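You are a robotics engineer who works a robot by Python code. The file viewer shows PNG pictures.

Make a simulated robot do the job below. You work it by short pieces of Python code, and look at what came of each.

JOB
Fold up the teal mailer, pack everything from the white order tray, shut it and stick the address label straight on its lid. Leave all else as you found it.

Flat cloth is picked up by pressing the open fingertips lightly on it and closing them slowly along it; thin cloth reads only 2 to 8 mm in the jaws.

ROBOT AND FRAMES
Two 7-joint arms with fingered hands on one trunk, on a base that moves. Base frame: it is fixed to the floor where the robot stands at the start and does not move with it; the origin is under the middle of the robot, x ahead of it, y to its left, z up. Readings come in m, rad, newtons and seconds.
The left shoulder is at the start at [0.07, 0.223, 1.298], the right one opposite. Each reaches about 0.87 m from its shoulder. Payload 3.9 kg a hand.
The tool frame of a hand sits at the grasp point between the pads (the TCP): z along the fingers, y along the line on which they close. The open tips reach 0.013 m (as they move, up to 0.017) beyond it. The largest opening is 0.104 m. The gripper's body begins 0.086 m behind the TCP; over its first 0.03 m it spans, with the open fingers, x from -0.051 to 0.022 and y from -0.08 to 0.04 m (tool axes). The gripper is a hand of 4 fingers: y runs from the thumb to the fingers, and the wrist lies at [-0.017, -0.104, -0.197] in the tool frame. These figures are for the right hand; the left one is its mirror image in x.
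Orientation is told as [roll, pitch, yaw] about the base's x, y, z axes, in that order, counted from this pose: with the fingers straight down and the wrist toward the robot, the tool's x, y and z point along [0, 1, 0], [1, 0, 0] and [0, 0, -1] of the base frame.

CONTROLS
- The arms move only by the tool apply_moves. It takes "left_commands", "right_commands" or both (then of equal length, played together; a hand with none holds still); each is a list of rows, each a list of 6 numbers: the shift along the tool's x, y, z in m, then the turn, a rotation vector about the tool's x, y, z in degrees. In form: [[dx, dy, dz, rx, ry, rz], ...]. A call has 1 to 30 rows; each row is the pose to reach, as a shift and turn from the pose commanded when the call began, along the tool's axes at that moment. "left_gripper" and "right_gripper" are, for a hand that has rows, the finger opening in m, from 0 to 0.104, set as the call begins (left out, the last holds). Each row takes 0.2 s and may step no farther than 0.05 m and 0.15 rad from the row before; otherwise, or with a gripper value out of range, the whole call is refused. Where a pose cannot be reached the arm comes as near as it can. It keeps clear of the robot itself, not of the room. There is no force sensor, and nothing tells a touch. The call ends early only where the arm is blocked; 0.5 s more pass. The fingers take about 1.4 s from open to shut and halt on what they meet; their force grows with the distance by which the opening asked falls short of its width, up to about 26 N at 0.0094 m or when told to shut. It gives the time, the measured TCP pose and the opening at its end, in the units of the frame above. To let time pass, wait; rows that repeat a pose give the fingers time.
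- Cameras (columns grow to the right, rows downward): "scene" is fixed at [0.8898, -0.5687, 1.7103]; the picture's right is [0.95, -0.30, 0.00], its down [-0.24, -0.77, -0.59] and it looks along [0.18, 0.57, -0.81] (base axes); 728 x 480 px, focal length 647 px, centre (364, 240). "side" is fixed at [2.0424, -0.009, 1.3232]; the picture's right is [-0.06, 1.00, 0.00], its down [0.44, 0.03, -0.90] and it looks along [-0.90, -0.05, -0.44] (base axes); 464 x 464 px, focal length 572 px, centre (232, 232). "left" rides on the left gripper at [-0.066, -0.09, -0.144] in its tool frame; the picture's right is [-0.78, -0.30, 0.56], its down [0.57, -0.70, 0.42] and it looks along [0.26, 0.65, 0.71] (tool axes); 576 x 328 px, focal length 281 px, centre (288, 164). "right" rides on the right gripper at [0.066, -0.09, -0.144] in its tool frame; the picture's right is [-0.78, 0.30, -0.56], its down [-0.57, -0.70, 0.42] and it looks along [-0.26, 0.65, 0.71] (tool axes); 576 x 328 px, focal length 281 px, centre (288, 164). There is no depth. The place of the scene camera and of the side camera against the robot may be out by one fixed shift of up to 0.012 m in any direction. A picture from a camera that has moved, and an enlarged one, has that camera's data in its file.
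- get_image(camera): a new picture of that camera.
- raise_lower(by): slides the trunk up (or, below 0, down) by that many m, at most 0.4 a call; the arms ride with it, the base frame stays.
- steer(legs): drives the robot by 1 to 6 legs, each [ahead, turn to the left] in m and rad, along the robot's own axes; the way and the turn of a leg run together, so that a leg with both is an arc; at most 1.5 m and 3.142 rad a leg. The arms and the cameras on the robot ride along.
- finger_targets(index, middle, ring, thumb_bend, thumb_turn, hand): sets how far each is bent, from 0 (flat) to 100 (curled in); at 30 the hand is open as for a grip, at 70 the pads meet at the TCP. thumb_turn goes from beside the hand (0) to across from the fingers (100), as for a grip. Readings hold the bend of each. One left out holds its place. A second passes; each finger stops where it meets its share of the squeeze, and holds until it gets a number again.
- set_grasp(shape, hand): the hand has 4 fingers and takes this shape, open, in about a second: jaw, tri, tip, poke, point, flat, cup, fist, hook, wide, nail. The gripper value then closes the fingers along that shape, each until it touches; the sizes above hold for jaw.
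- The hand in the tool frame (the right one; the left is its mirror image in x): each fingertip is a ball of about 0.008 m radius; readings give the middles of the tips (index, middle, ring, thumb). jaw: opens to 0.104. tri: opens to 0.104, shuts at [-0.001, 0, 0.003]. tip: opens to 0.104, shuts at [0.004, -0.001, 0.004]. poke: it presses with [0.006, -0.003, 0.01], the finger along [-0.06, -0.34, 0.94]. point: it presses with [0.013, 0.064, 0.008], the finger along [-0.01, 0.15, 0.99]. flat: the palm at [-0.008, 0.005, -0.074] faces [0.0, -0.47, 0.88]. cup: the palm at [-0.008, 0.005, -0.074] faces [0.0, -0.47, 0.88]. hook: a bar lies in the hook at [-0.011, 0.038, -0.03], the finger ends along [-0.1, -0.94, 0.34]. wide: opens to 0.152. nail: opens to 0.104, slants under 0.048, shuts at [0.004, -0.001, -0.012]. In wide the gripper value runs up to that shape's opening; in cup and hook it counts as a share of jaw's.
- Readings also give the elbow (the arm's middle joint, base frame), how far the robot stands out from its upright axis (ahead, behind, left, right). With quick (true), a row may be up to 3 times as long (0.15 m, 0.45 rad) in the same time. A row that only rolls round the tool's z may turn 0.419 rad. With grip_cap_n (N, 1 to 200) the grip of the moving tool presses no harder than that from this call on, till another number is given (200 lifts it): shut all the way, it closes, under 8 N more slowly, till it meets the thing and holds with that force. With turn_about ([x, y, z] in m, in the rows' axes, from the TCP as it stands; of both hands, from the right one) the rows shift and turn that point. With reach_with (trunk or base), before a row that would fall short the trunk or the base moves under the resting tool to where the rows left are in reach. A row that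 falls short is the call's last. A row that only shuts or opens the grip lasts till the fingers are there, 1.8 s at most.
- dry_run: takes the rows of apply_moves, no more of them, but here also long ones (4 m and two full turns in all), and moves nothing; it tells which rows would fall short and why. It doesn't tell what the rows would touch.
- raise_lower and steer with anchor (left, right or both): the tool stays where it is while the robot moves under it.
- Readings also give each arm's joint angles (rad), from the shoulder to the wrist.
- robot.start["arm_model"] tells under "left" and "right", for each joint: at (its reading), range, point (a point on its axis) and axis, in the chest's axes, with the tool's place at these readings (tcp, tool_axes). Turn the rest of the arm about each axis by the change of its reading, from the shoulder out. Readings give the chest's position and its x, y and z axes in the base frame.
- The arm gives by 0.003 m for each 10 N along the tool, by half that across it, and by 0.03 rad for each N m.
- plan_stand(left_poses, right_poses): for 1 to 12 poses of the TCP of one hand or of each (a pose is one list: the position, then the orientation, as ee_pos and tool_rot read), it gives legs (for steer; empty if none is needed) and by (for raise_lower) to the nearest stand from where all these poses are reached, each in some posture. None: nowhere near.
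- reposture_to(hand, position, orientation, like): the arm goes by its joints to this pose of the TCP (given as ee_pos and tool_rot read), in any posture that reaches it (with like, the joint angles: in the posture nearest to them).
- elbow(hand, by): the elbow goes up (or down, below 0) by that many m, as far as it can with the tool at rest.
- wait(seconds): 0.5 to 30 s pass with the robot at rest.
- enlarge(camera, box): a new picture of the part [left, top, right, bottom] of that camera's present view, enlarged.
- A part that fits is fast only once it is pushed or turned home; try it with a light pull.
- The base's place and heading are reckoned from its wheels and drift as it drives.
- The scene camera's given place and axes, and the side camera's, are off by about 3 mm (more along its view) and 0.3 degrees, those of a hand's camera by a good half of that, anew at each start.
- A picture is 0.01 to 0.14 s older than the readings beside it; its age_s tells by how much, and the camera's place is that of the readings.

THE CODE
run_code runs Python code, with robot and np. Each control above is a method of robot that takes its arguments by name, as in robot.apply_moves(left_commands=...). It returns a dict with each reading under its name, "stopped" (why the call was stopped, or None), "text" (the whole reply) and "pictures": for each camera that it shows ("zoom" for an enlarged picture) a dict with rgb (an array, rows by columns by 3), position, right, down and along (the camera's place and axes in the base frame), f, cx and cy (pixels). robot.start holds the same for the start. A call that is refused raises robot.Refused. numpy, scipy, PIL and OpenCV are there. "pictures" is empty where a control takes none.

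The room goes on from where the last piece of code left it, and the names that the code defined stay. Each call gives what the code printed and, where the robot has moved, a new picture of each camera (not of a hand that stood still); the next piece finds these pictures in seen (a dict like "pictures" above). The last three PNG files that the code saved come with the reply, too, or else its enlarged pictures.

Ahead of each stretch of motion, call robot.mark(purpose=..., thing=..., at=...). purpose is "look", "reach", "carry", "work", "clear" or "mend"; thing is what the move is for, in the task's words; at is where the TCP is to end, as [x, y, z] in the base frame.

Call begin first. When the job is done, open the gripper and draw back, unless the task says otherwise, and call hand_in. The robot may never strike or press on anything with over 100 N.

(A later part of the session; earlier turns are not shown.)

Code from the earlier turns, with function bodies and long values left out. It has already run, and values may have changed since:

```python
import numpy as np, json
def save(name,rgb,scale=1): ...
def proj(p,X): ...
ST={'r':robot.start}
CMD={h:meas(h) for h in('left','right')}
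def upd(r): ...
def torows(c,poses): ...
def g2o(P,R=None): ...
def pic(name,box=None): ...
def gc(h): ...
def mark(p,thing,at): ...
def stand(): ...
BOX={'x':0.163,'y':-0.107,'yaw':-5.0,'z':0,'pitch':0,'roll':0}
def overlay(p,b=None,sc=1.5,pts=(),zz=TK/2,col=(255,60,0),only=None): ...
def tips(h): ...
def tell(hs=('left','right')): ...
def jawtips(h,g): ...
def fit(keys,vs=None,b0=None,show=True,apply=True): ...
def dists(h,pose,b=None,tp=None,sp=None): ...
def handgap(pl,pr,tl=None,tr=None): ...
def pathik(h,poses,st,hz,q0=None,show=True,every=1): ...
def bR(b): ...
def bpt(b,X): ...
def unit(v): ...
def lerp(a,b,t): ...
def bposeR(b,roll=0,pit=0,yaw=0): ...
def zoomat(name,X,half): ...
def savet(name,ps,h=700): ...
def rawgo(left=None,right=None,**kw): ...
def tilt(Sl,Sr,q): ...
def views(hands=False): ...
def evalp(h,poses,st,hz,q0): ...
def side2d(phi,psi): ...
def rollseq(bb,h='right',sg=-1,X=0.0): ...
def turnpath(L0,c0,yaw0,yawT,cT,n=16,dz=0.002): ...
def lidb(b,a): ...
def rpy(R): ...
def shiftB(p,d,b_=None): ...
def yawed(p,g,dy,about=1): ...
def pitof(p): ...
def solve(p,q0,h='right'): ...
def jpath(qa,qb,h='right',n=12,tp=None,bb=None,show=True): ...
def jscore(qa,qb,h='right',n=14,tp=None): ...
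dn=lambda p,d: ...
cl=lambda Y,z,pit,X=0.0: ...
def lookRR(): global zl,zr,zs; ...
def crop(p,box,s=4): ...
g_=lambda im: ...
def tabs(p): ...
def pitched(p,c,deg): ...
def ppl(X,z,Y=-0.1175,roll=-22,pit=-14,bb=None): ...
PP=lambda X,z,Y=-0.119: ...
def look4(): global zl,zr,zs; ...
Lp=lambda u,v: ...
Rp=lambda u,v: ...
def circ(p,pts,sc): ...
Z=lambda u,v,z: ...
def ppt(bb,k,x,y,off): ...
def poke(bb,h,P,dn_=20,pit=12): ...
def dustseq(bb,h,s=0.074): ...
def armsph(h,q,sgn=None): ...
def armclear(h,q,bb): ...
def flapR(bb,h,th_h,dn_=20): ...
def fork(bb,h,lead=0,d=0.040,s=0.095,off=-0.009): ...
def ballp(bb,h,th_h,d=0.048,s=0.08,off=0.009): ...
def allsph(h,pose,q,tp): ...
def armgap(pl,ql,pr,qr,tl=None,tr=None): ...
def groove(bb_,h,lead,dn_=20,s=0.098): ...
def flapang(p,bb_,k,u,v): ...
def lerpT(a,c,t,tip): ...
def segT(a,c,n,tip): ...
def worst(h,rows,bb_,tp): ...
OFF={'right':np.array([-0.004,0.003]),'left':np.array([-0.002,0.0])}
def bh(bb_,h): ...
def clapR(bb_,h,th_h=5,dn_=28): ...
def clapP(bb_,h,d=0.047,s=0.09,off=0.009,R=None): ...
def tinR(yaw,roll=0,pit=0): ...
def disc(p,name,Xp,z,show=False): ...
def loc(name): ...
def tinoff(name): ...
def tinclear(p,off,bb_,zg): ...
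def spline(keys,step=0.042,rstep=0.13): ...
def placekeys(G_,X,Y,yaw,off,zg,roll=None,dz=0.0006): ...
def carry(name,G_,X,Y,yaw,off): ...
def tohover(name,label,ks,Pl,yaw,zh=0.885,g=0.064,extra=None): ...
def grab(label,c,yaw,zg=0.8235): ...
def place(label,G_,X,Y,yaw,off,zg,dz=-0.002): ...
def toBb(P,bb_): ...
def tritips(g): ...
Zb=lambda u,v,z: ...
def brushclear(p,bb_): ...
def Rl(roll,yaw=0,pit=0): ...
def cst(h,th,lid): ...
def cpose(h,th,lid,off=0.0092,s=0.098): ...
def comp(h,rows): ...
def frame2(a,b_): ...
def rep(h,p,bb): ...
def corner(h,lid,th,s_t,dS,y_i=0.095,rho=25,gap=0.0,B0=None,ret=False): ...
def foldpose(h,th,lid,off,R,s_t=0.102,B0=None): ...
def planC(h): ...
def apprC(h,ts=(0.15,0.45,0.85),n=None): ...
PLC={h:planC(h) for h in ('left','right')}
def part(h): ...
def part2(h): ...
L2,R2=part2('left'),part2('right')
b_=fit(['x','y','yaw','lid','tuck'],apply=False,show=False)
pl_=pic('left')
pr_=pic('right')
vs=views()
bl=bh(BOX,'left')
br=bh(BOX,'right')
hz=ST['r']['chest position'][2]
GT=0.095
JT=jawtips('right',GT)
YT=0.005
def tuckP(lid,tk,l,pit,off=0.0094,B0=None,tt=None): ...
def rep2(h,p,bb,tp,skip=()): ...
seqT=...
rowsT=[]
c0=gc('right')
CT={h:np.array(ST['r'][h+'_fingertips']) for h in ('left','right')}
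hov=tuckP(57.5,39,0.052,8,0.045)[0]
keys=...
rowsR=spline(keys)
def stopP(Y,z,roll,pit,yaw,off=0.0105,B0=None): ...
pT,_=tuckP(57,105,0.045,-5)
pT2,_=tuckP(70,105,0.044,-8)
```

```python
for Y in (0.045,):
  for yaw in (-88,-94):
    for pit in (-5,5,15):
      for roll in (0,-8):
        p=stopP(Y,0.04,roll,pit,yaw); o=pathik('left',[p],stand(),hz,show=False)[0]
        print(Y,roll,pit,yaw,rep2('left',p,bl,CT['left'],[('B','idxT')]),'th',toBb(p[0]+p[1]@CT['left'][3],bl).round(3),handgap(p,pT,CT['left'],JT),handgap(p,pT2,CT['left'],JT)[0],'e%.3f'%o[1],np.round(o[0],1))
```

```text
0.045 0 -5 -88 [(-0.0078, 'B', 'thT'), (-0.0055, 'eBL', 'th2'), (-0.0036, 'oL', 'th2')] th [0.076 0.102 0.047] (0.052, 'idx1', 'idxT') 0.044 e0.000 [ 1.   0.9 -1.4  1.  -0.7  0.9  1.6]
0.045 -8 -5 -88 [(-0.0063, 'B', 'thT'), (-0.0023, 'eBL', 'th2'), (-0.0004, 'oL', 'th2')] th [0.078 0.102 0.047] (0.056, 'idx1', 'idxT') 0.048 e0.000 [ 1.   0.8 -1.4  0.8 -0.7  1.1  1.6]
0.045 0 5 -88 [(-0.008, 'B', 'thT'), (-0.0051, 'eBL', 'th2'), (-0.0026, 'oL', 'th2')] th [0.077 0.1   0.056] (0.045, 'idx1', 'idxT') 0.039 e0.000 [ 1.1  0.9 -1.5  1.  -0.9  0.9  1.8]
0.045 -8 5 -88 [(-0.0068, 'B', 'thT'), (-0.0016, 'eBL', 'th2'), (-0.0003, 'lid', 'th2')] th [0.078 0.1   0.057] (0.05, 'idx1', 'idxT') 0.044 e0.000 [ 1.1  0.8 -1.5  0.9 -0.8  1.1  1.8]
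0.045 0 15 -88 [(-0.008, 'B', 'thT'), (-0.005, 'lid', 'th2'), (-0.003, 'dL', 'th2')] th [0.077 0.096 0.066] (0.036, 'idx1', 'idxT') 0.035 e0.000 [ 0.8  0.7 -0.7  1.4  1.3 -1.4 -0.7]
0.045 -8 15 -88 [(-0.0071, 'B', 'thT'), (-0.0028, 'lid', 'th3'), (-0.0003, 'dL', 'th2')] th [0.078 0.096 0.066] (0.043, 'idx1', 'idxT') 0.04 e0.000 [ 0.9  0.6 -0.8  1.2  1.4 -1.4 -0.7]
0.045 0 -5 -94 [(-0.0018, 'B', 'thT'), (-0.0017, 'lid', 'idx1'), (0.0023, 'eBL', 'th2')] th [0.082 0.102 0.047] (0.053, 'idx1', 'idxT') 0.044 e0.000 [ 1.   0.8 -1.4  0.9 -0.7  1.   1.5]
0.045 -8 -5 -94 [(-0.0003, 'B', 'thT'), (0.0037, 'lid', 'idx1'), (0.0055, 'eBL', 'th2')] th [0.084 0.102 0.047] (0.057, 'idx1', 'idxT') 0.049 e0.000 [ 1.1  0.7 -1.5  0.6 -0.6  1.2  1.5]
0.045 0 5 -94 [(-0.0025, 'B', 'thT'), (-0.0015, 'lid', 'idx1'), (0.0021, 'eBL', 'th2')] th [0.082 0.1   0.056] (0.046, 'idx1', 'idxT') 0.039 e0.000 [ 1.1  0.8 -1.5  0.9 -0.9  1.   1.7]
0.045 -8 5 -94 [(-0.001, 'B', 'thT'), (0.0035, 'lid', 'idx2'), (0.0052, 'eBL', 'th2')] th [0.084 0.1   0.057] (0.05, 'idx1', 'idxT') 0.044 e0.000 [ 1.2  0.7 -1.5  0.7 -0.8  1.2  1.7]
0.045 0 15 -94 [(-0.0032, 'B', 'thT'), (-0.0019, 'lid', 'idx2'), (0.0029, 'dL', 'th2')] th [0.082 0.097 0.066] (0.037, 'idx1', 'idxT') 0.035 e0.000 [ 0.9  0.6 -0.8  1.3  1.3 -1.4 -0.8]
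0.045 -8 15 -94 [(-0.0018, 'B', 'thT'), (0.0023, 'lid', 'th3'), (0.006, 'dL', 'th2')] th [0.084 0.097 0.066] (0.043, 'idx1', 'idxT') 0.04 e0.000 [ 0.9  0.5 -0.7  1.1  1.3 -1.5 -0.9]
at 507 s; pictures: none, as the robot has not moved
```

```python
SP=stopP(0.048,0.038,-8,10,-95,off=0.0115)
print(rep2('left',SP,bl,CT['left']),toBb(SP[0]+SP[1]@CT['left'][3],bl).round(3))
cL=gc('left'); ti=CT['left'][0]
def atL(X,roll,pit,yaw):
    R=bposeR(bl,roll,pit,yaw); return (bpt(bl,X)-R@ti,R)
print(np.degrees(rpy(bR(bl).T@cL[1])).round(1),toBb(cL[0]+cL[1]@ti,bl).round(3))
keysL=[cL,atL([0.022,0.108,0.145],-18,-30,-35),atL([0.05,0.112,0.150],-13,-8,-45),atL([0.085,0.092,0.135],-10,6,-68),atL([0.102,0.062,0.095],-8,10,-90),atL([0.098,0.05,0.05],-8,10,-95),SP]
rowsL=spline(keysL); print(len(rowsL),worst('left',rowsL,bl,CT['left']))
o=pathik('left',rowsL,stand(),hz,every=2)
pR=rowsT[1]; oR=pathik('right',rowsR+rowsT[:2],stand(),hz,show=False)[-1][0]
print([armgap(p,x[0],pR,oR,CT['left'],JT) for p,x in list(zip(rowsL,o))[::3]+[(rowsL[-1],o[-1])]])
r=robot.dry_run(left_commands=torows(CMD['left'],[g2o(*w) for w in rowsL])); print(r['text'][:100])
r=robot.dry_run(right_commands=torows(CMD['right'],[g2o(*w) for w in rowsR+rowsT[:2]])); print(r['text'][:100])
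```

```text
[(0.0006, 'B', 'thT'), (0.0037, 'lid', 'idx1'), (0.0068, 'eBL', 'th2')] [0.086 0.102 0.06 ]
[-19.3 -41.  -34.4] [0.013 0.095 0.128]
15 [(0.008, 'lid'), (0.016, 'lid'), (0.022, 'dL'), (0.027, 'dL'), (0.032, 'dL'), (0.035, 'dL'), (0.037, 'lid'), (0.039, 'lid'), (0.042, 'lid'), (0.043, 'lid'), (0.043, 'lid'), (0.036, 'lid'), (0.025, 'lid'), (0.015, 'B'), (0.001, 'B')]
l 0 [-0.178  0.133  0.899] e 0.0000 q [-0.13  1.11 -0.55  2.07  0.11  0.02  0.97] mg 0.44(4) elb [-0.62  0.44  1.07] wr [-0.32  0.28  0.99]
l 2 [-0.174  0.149  0.923] e 0.0000 q [ 0.21  1.49 -0.83  2.16  0.31 -0.05  1.12] mg 0.36(4) elb [-0.56  0.47  1.18] wr [-0.29  0.29  1.05]
l 4 [-0.157  0.161  0.937] e 0.0001 q [ 1.    1.61 -1.41  2.21  1.35 -0.24  0.38] mg 0.31(4) elb [-0.51  0.46  1.25] wr [-0.24  0.29  1.1 ]
l 6 [-0.134  0.162  0.939] e 0.0000 q [ 1.06  1.47 -1.29  2.02  1.78 -0.56 -0.07] mg 0.49(4) elb [-0.47  0.45  1.24] wr [-0.18  0.28  1.12]
l 8 [-0.103  0.163  0.939] e 0.0000 q [ 1.12  1.28 -1.23  1.76  1.9  -0.86 -0.33] mg 0.75(4) elb [-0.42  0.42  1.22] wr [-0.12  0.27  1.14]
l 10 [-0.073  0.158  0.934] e 0.0000 q [ 1.17  1.08 -1.2   1.5   1.93 -1.07 -0.58] mg 0.93(5) elb [-0.38  0.38  1.21] wr [-0.06  0.25  1.14]
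l 12 [-0.048  0.142  0.908] e 0.0000 q [ 1.2   0.86 -1.19  1.21  1.91 -1.22 -0.84] mg 0.79(6) elb [-0.35  0.33  1.18] wr [-0.02  0.22  1.12]
l 14 [-0.054  0.124  0.848] e 0.0000 q [ 1.14  0.72 -1.2   1.09  1.87 -1.21 -0.99] mg 0.80(6) elb [-0.34  0.3   1.15] wr [-0.02  0.2   1.06]
[(0.071, 'idxT', 'idxT'), (0.082, 'idxT', 'idx2'), (0.08, 'idxT', 'idx2'), (0.083, 'idx2', 'idx2'), (0.081, 'idx1', 'idx2'), (0.079, 'idx1', 'idxT')]
every row is in reach
left fingertips at the last pose, as now bent (base frame): [[1.254, 0.275, 0.
every row is in reach
right fingertips at the last pose, as now bent (base frame): [[1.192, 0.291, 0
at 507 s; pictures: scene, side
```

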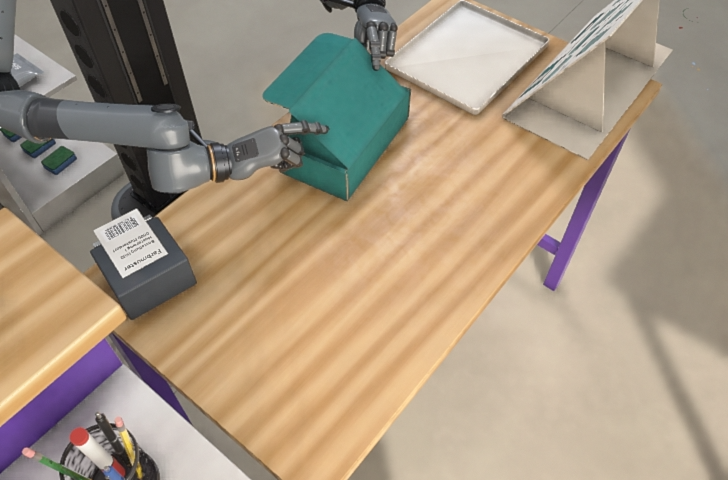

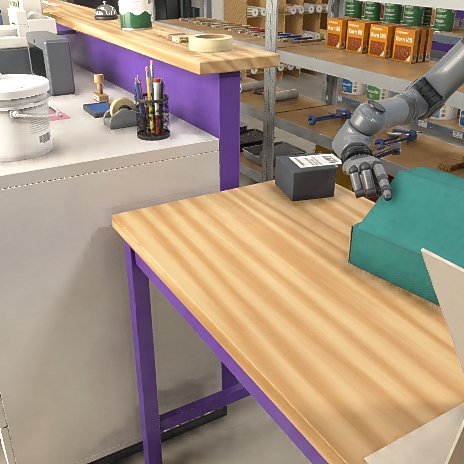

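```python
mark('reach','mailer tuck flap',rowsT[1][0])
r=rawgo(right=rowsR)
upd(robot.set_grasp(shape='jaw',hand='right'))
tell(['right']); print(ST['r']['right_fingertips'])
b_=fit(['lid','tuck'],apply=False,show=False)
bl=bh(b_,'left'); br=bh(b_,'right')
pl_=pic('left'); pr_=pic('right')
save('a.png',overlay(pl_,bl,sc=2.2)); save('b.png',overlay(pr_,br,sc=2.2))
vs=views(); savet('c.png',[overlay(vs[0],b_,1.5),overlay(vs[1],b_,1.5)],700)
```

```text
right P [-0.173  -0.0046  0.9969] rpy [-0.4  8.1 10.1] err mm [0.8 0.7 1.7] gap 0.0989 bend [30.0, 33.0, 36.0, 33.0, 97.0] q [ 0.86  0.46 -0.9   2.03  0.57 -1.78  1.12] elb [-0.36 -0.33  1.06]
t 511.2 chest z 1.215
[[0.0112, 0.0599, 0.0024], [-0.0107, 0.0558, 0.0052], [-0.0341, 0.0507, 0.0021], [0.0013, -0.0571, 0.0023]]
fit {'lid': 56.7962, 'tuck': 36.1149} cost 1284 -> 899
at 511 s; pictures: scene, right, side, a.png, b.png, c.png
```

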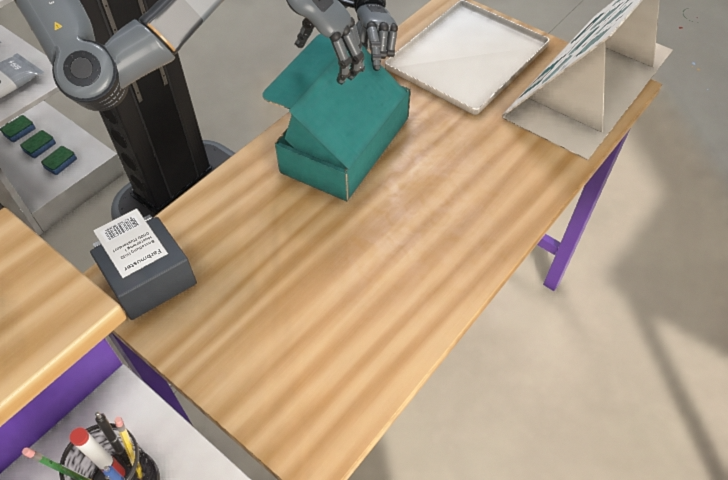

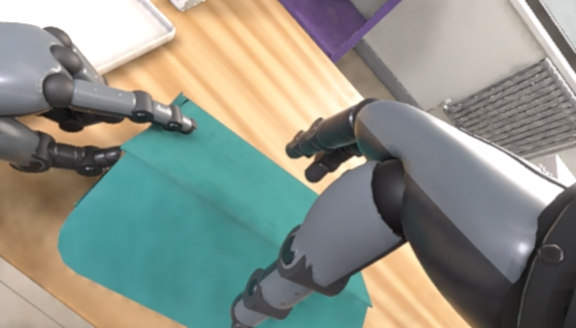

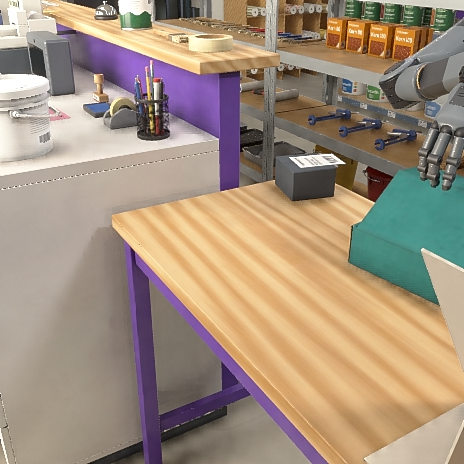

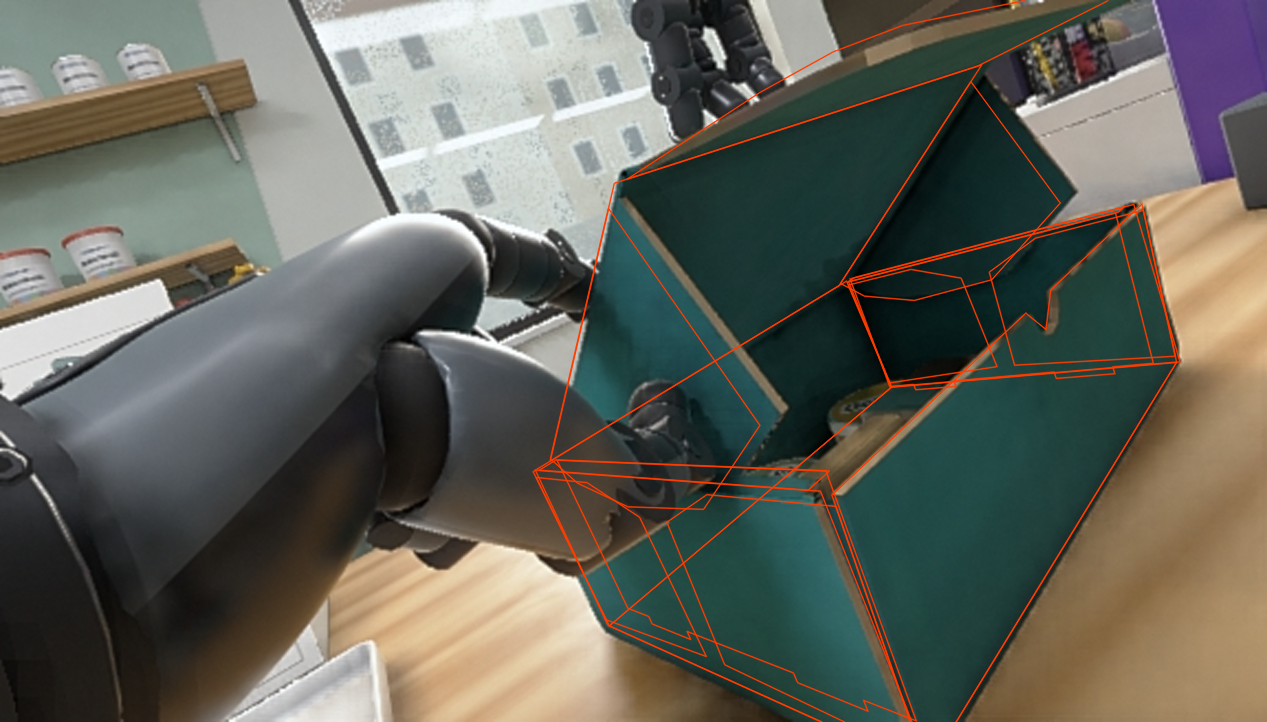

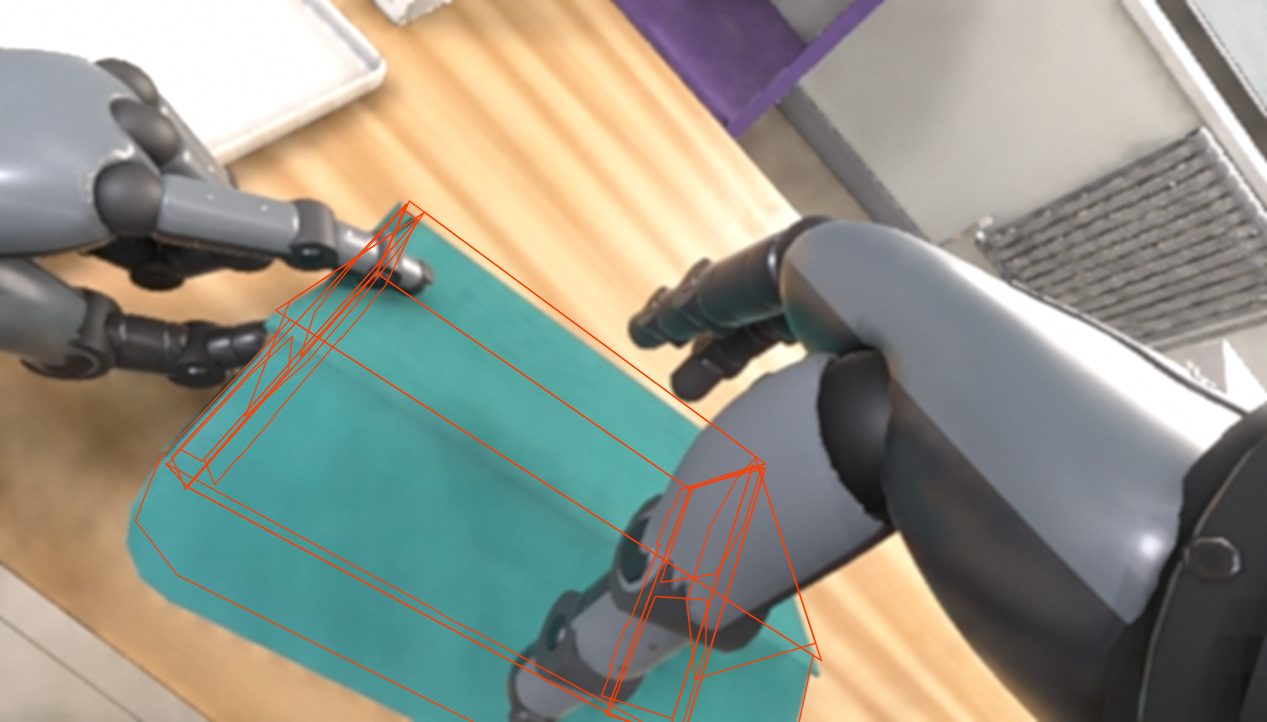

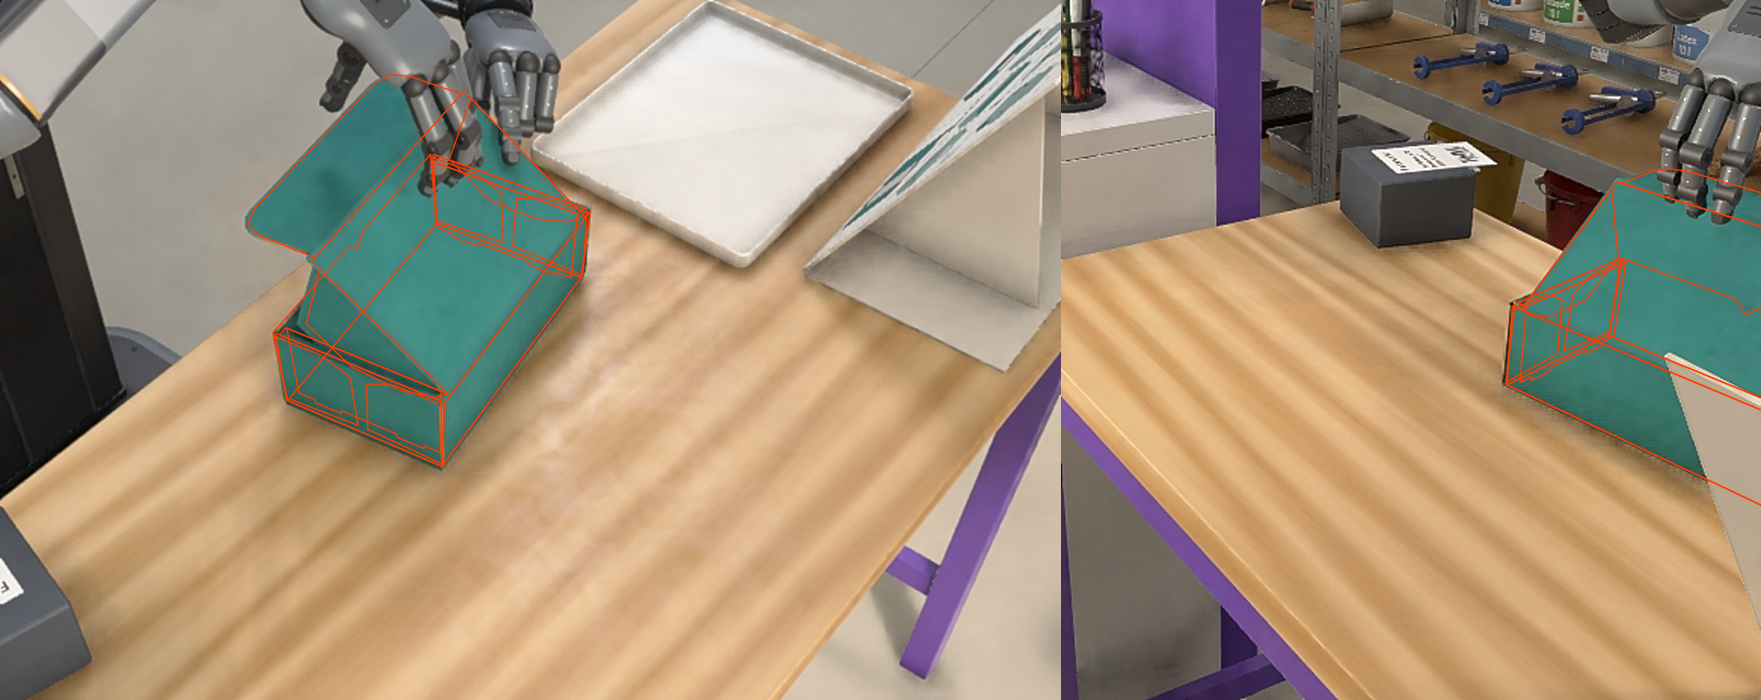

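```python
pr_=pic('right'); pl_=pic('left')
tl=tips('left'); tr=tips('right')
pts=[(t,0.008,(255,0,0)) for t in tl]+[(t,0.008,(0,255,0)) for t in tr]
im=circ(pr_,pts,2.2); save('a.png',im)
z1=zoomat('scene',bpt(BOX,[-0.03,0.03,0.17]),70); z2=zoomat('side',bpt(BOX,[0.0,0.0,0.17]),45)
offr=np.array([0.003,0,0]); offl=np.array([0.004,0,0])
pts2=[(t+offl,0.008,(255,0,0)) for t in tl]+[(t+offr,0.008,(0,255,0)) for t in tr]
savet('b.png',[circ(z1,pts2,1.5),circ(z2,pts2,1.5)],700)
save('c.png',overlay(pr_,br,sc=2.2,only=['lid','tuck','B']))
tell()
```

```text
left P [-0.1739  0.1222  0.8824] rpy [-19.8 -41.6 -24.4] err mm [3.1 1.2 0.1] gap 0.0429 bend [28.0, 100.0, 100.0, 81.0, 88.0] q [-0.16  0.95 -0.55  1.96  0.08  0.15  0.85] elb [-0.63  0.41  1.03]
right P [-0.173  -0.0046  0.9969] rpy [-0.4  8.1 10.1] err mm [0.8 0.7 1.7] gap 0.0989 bend [30.0, 33.0, 36.0, 33.0, 97.0] q [ 0.86  0.46 -0.9   2.03  0.57 -1.78  1.12] elb [-0.36 -0.33  1.06]
t 511.2 chest z 1.215
at 511 s; pictures: a.png, b.png, c.png
```

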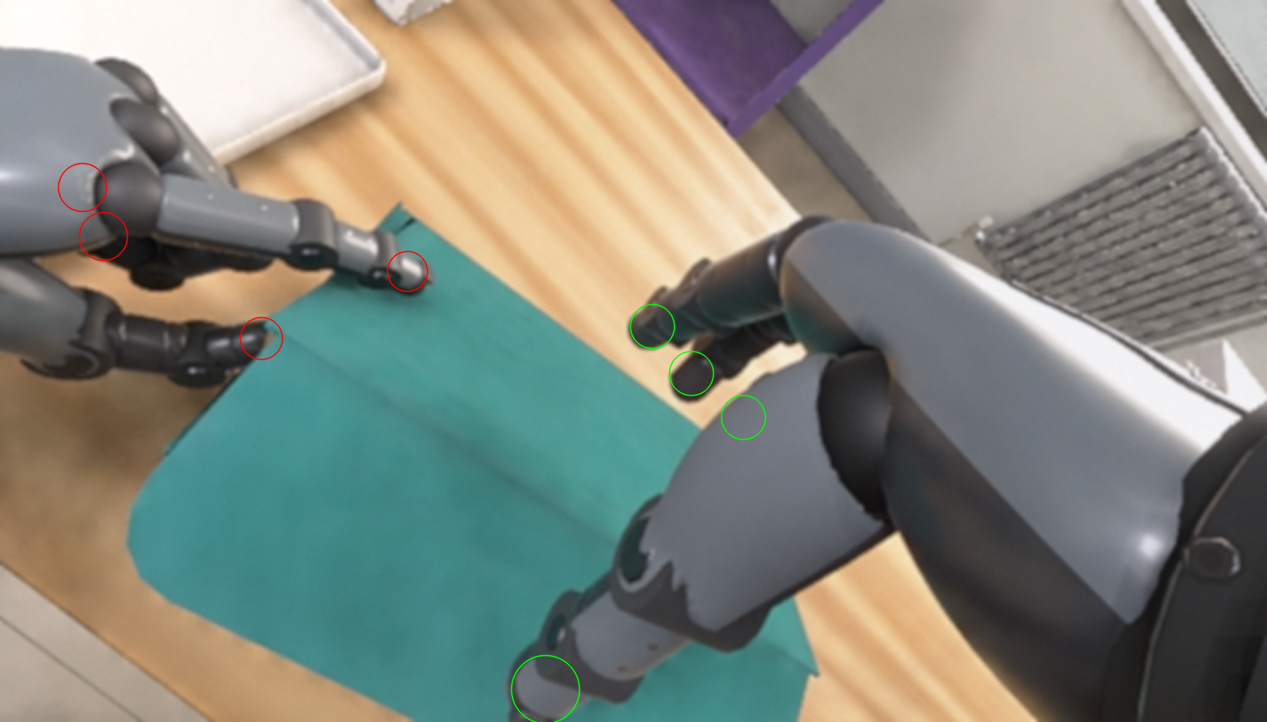

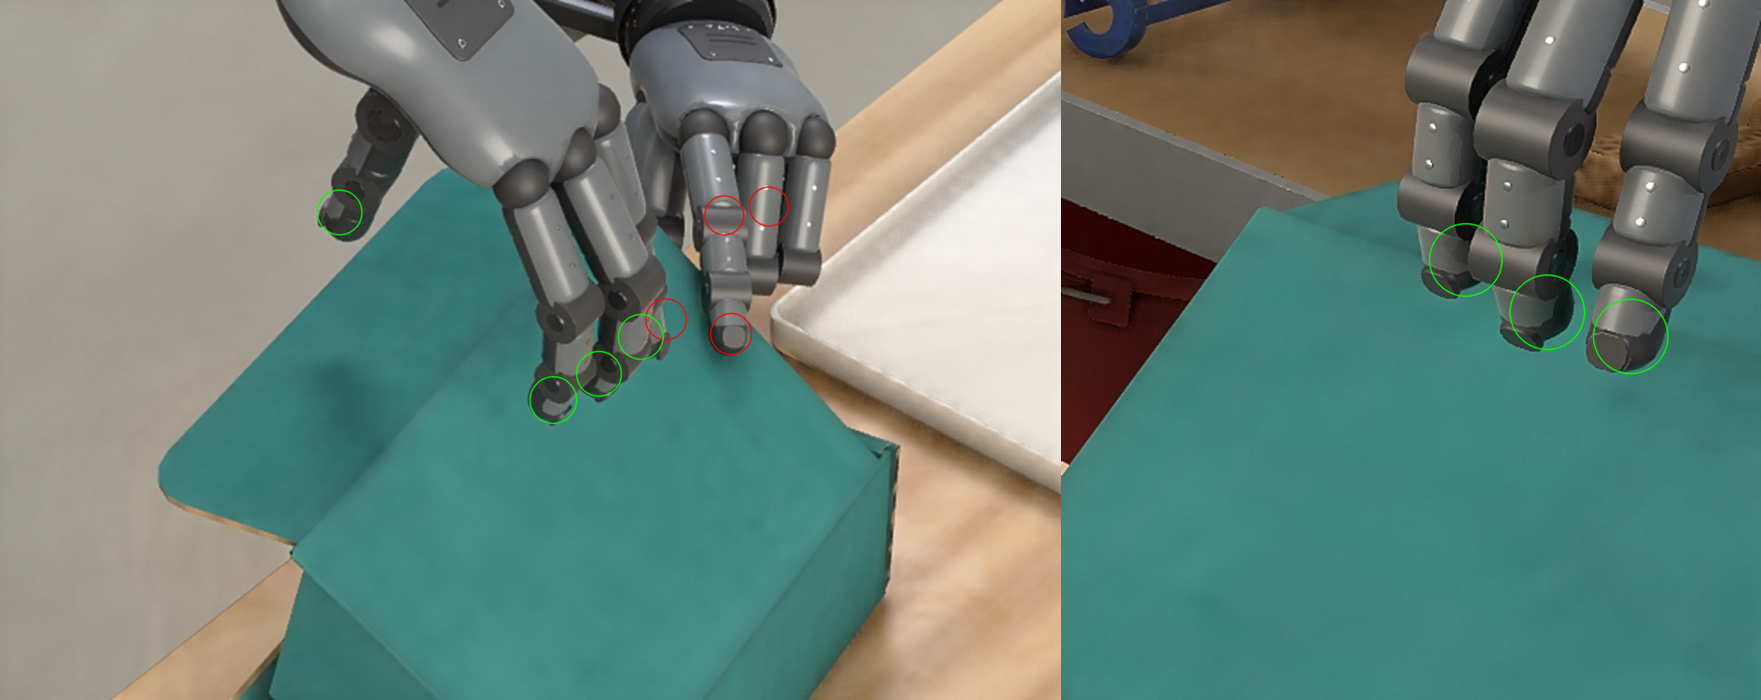

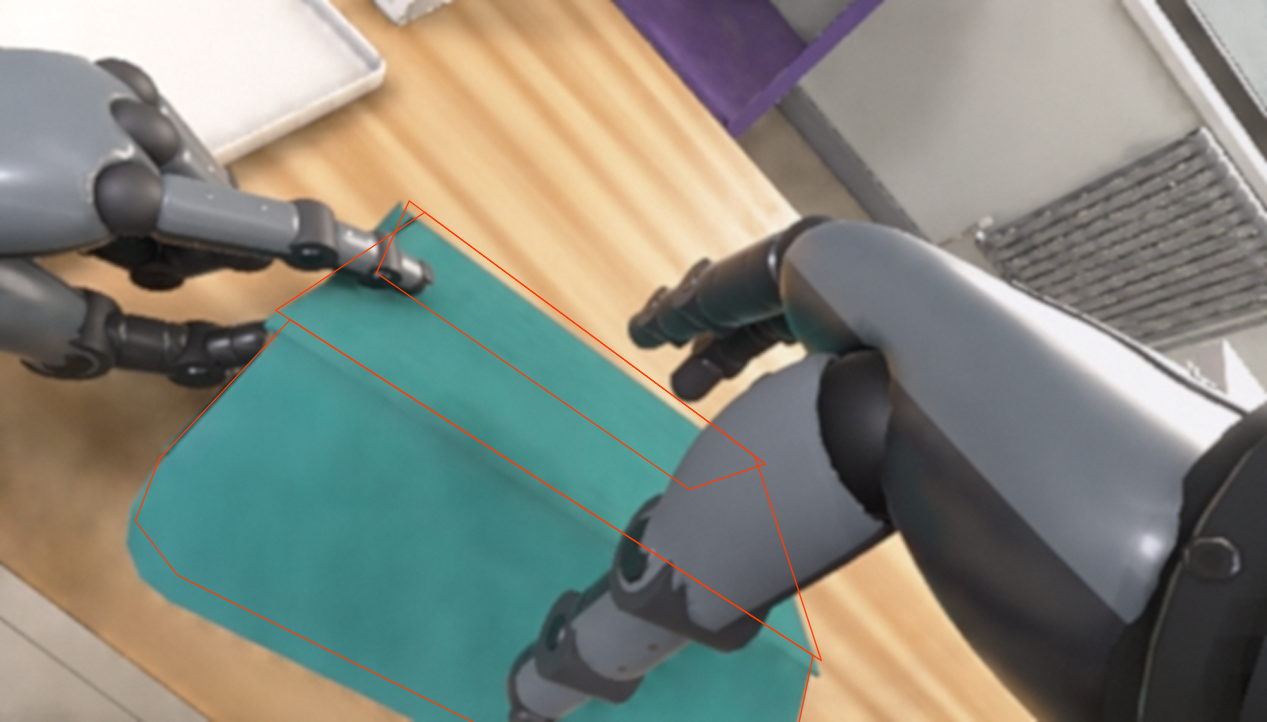

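```python
from scipy.optimize import least_squares
obs=[(pr_,'lid',0.289,0.113,0.0014,(264,326)),(pr_,'lid',0.289,-0.113,0.0014,(819,676)),(pr_,'B',0.148,0.122,0.0014,(400,203)),
     (pl_,'lid',0.289,0.113,0.0,(623,175)),(pl_,'F',-0.148,0.122,0.0,(828,500)),(pl_,'F',-0.148,-0.122,0.0,(1139,206)),(pl_,'F',-0.0723,-0.122,0.0014,(1177,358)),(pl_,'F',-0.138,0,0,(1047,333))]
lines=[(pr_,'tuck',0.357,(175,602)),(pr_,'tuck',0.357,(410,720)),(pr_,'lid',0.148,(470,258)),(pr_,'lid',0.148,(700,428))]
ks=['x','y','yaw','B','F','lid','tuck']; b0=dict(br)
def res(x):
    bb=dict(b0); bb.update(zip(ks,x)); out=[]
    for p,k,a,c,off,uv in obs: out+=list(proj(p,ppt(bb,k,a,c,off))*2.2-np.array(uv))
    for p,k,a,uv in lines:
        A_=proj(p,ppt(bb,k,a,0.08,0.0014))*2.2; B_=proj(p,ppt(bb,k,a,-0.02,0.0014))*2.2; d=unit(B_-A_); w=np.array(uv)-A_; out.append(w[0]*d[1]-w[1]*d[0])
    out+=[(x[3]-89)*1.0,(x[4]-88)*1.0,(x[6]-38)*1.0]
    return np.array(out)
s=least_squares(res,[b0[k] for k in ks],x_scale=[0.001,0.001,0.3,1,1,1,1]); BH=dict(b0); BH.update(zip(ks,s.x))
print({k:round(float(BH[k]),4) for k in ks},{k:round(float(b0[k]),4) for k in ks}); print(s.fun.round(0))
save('a.png',overlay(pl_,BH,sc=2.2,only=['lid','tuck','B','F'])); save('b.png',overlay(pr_,BH,sc=2.2,only=['lid','tuck','B','F']))
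```

```text
{'x': -0.1362, 'y': -0.0031, 'yaw': 9.9802, 'B': 91.0941, 'F': 86.5163, 'lid': 52.5841, 'tuck': 40.3891} {'x': -0.136, 'y': -0.0037, 'yaw': 10.0, 'B': 86.8492, 'F': 87.0, 'lid': 56.7962, 'tuck': 36.1149}
[-3. -6.  1. -2.  3.  2.  0.  1.  1. -5.  2. -2.  1.  5. -3. -4.  5.  0. -3. -4.  2. -1.  2.]
at 511 s; pictures: a.png, b.png
```

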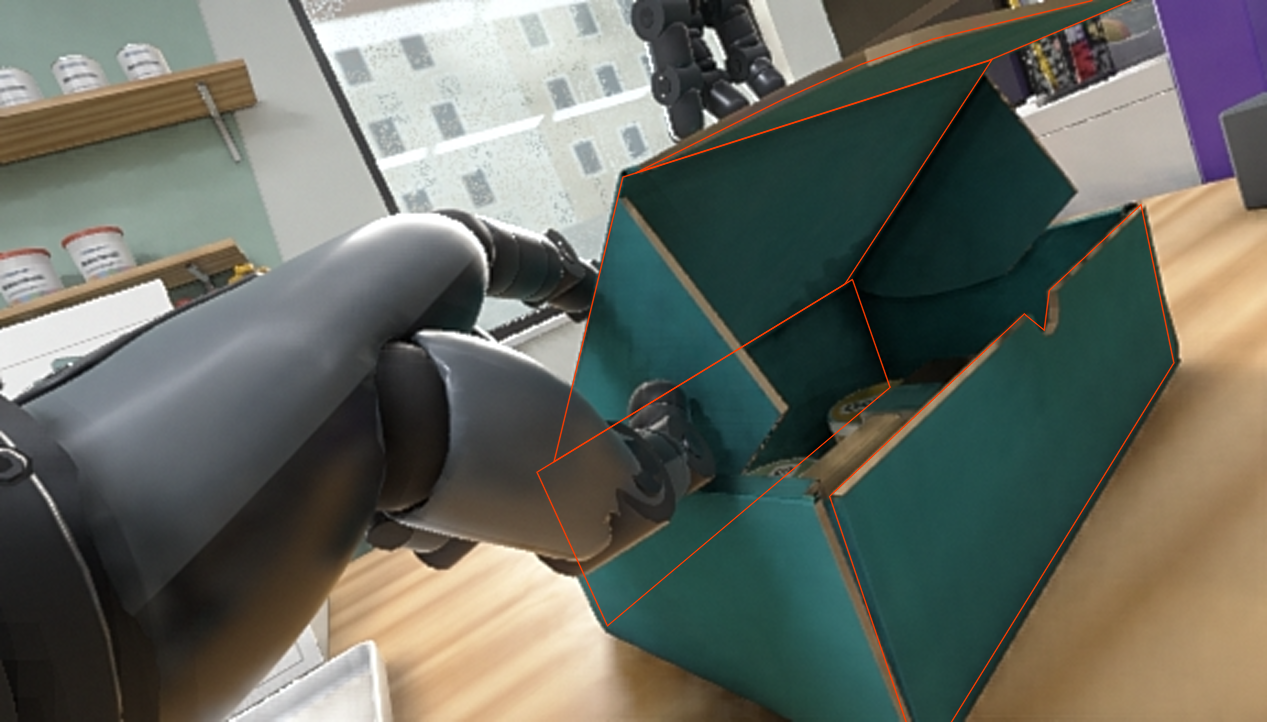

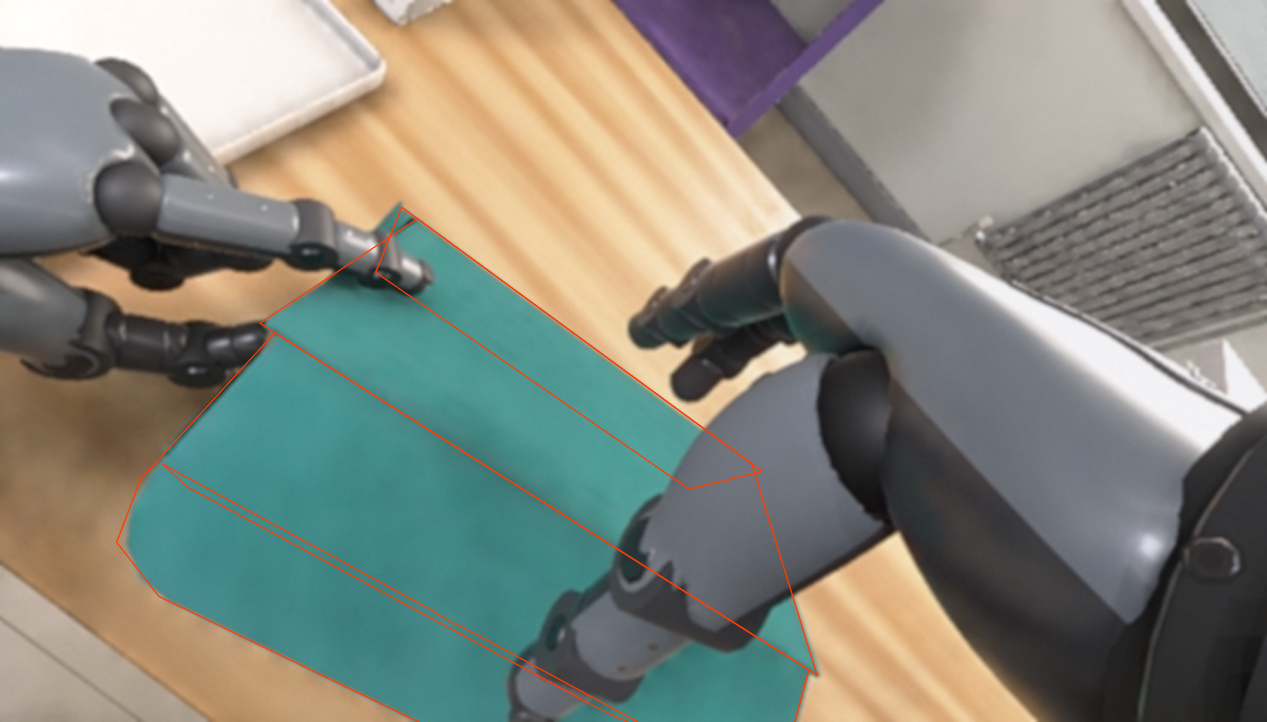

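```python
BOX.update(x=BH['x']+0.003,y=BH['y'],yaw=BH['yaw'],B=BH['B'],F=BH['F'],lid=BH['lid'],tuck=BH['tuck'],dL=89,dR=89)
OFF['left']=np.array([-0.0035,0.0])
bl=bh(BOX,'left'); br=bh(BOX,'right')
ERR={'left':np.array([0.002,0.001,0.0]),'right':np.array([0.001,0.0007,0.001])}
RT0=comp('right',[tuckP(52.6,40.4,0.052,8,off)[0] for off in (0.028,0.014,0.0085)])
SP=stopP(0.048,0.038,-8,10,-95,off=0.012,B0=dict(BOX,B=88))
cL=gc('left')
keysL=[cL,atL([0.022,0.108,0.147],-18,-30,-35),atL([0.05,0.112,0.152],-13,-8,-45),atL([0.085,0.092,0.135],-10,6,-68),atL([0.102,0.062,0.095],-8,10,-90),atL([0.098,0.05,0.05],-8,10,-95),(SP[0]-ERR['left'],SP[1])]
rowsL=spline(keysL); print(worst('left',rowsL,bl,CT['left']))
mark('reach','mailer tuck flap and back wall',RT0[-1][0])
r=rawgo(left=[cL]*3+rowsL,right=RT0+[RT0[-1]]*len(rowsL),right_gripper=GT)
tell(); print(ST['r']['right_fingertips'],ST['r']['left_fingertips'])
print(toBb(tips('right')[3],br).round(4),toBb(tips('left')[0],bl).round(4),toBb(tips('left')[3],bl).round(4))
b_=fit(['lid','tuck'],apply=False,show=False)
pl_=pic('left'); pr_=pic('right')
save('a.png',overlay(pl_,bh(b_,'left'),sc=2.2,only=['lid','tuck','B','F'])); save('b.png',overlay(pr_,bh(b_,'right'),sc=2.2,only=['lid','tuck','B','F']))
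vs=views(); savet('c.png',[overlay(vs[0],b_,1.5),overlay(vs[1],b_,1.5)],700)
```

```text
[(0.008, 'dL'), (0.016, 'dL'), (0.022, 'dL'), (0.029, 'dL'), (0.034, 'dL'), (0.037, 'dL'), (0.04, 'dL'), (0.043, 'lid'), (0.045, 'lid'), (0.046, 'lid'), (0.045, 'lid'), (0.039, 'lid'), (0.029, 'lid'), (0.02, 'B'), (0.002, 'B')]
left P [-0.0529  0.1232  0.8486] rpy [ -7.7   9.6 -85.2] err mm [3.2 0.1 0.3] gap 0.0408 bend [30.0, 100.0, 100.0, 81.0, 88.0] q [ 1.44  0.66 -2.17  0.78 -0.24  1.04  1.54] elb [-0.32  0.27  1.21]
right P [-0.1787 -0.0049  0.9593] rpy [-0.4  8.1 10.1] err mm [-1.2  0.9  0.8] gap 0.086 bend [34.0, 33.0, 34.0, 40.0, 98.0] q [ 0.81  0.48 -0.97  2.02  0.52 -1.7   1.14] elb [-0.38 -0.34  1.05]
t 516.7 chest z 1.2172
[[0.0118, 0.0547, 0.0034], [-0.0114, 0.0548, 0.0042], [-0.0338, 0.0551, 0.0], [0.0001, -0.0514, 0.0018]] [[-0.0133, 0.0615, -0.0003], [0.0106, -0.0075, -0.0559], [0.0301, -0.0094, -0.0609], [-0.0191, 0.0082, -0.0128]]
[-0.0933  0.0056  0.1638] [0.0858 0.0503 0.0394] [0.0862 0.1009 0.0613]
fit {'lid': 49.4139, 'tuck': 50.2903} cost 2039 -> 1263
at 517 s; pictures: scene, right, left, side, a.png, b.png, c.png
```

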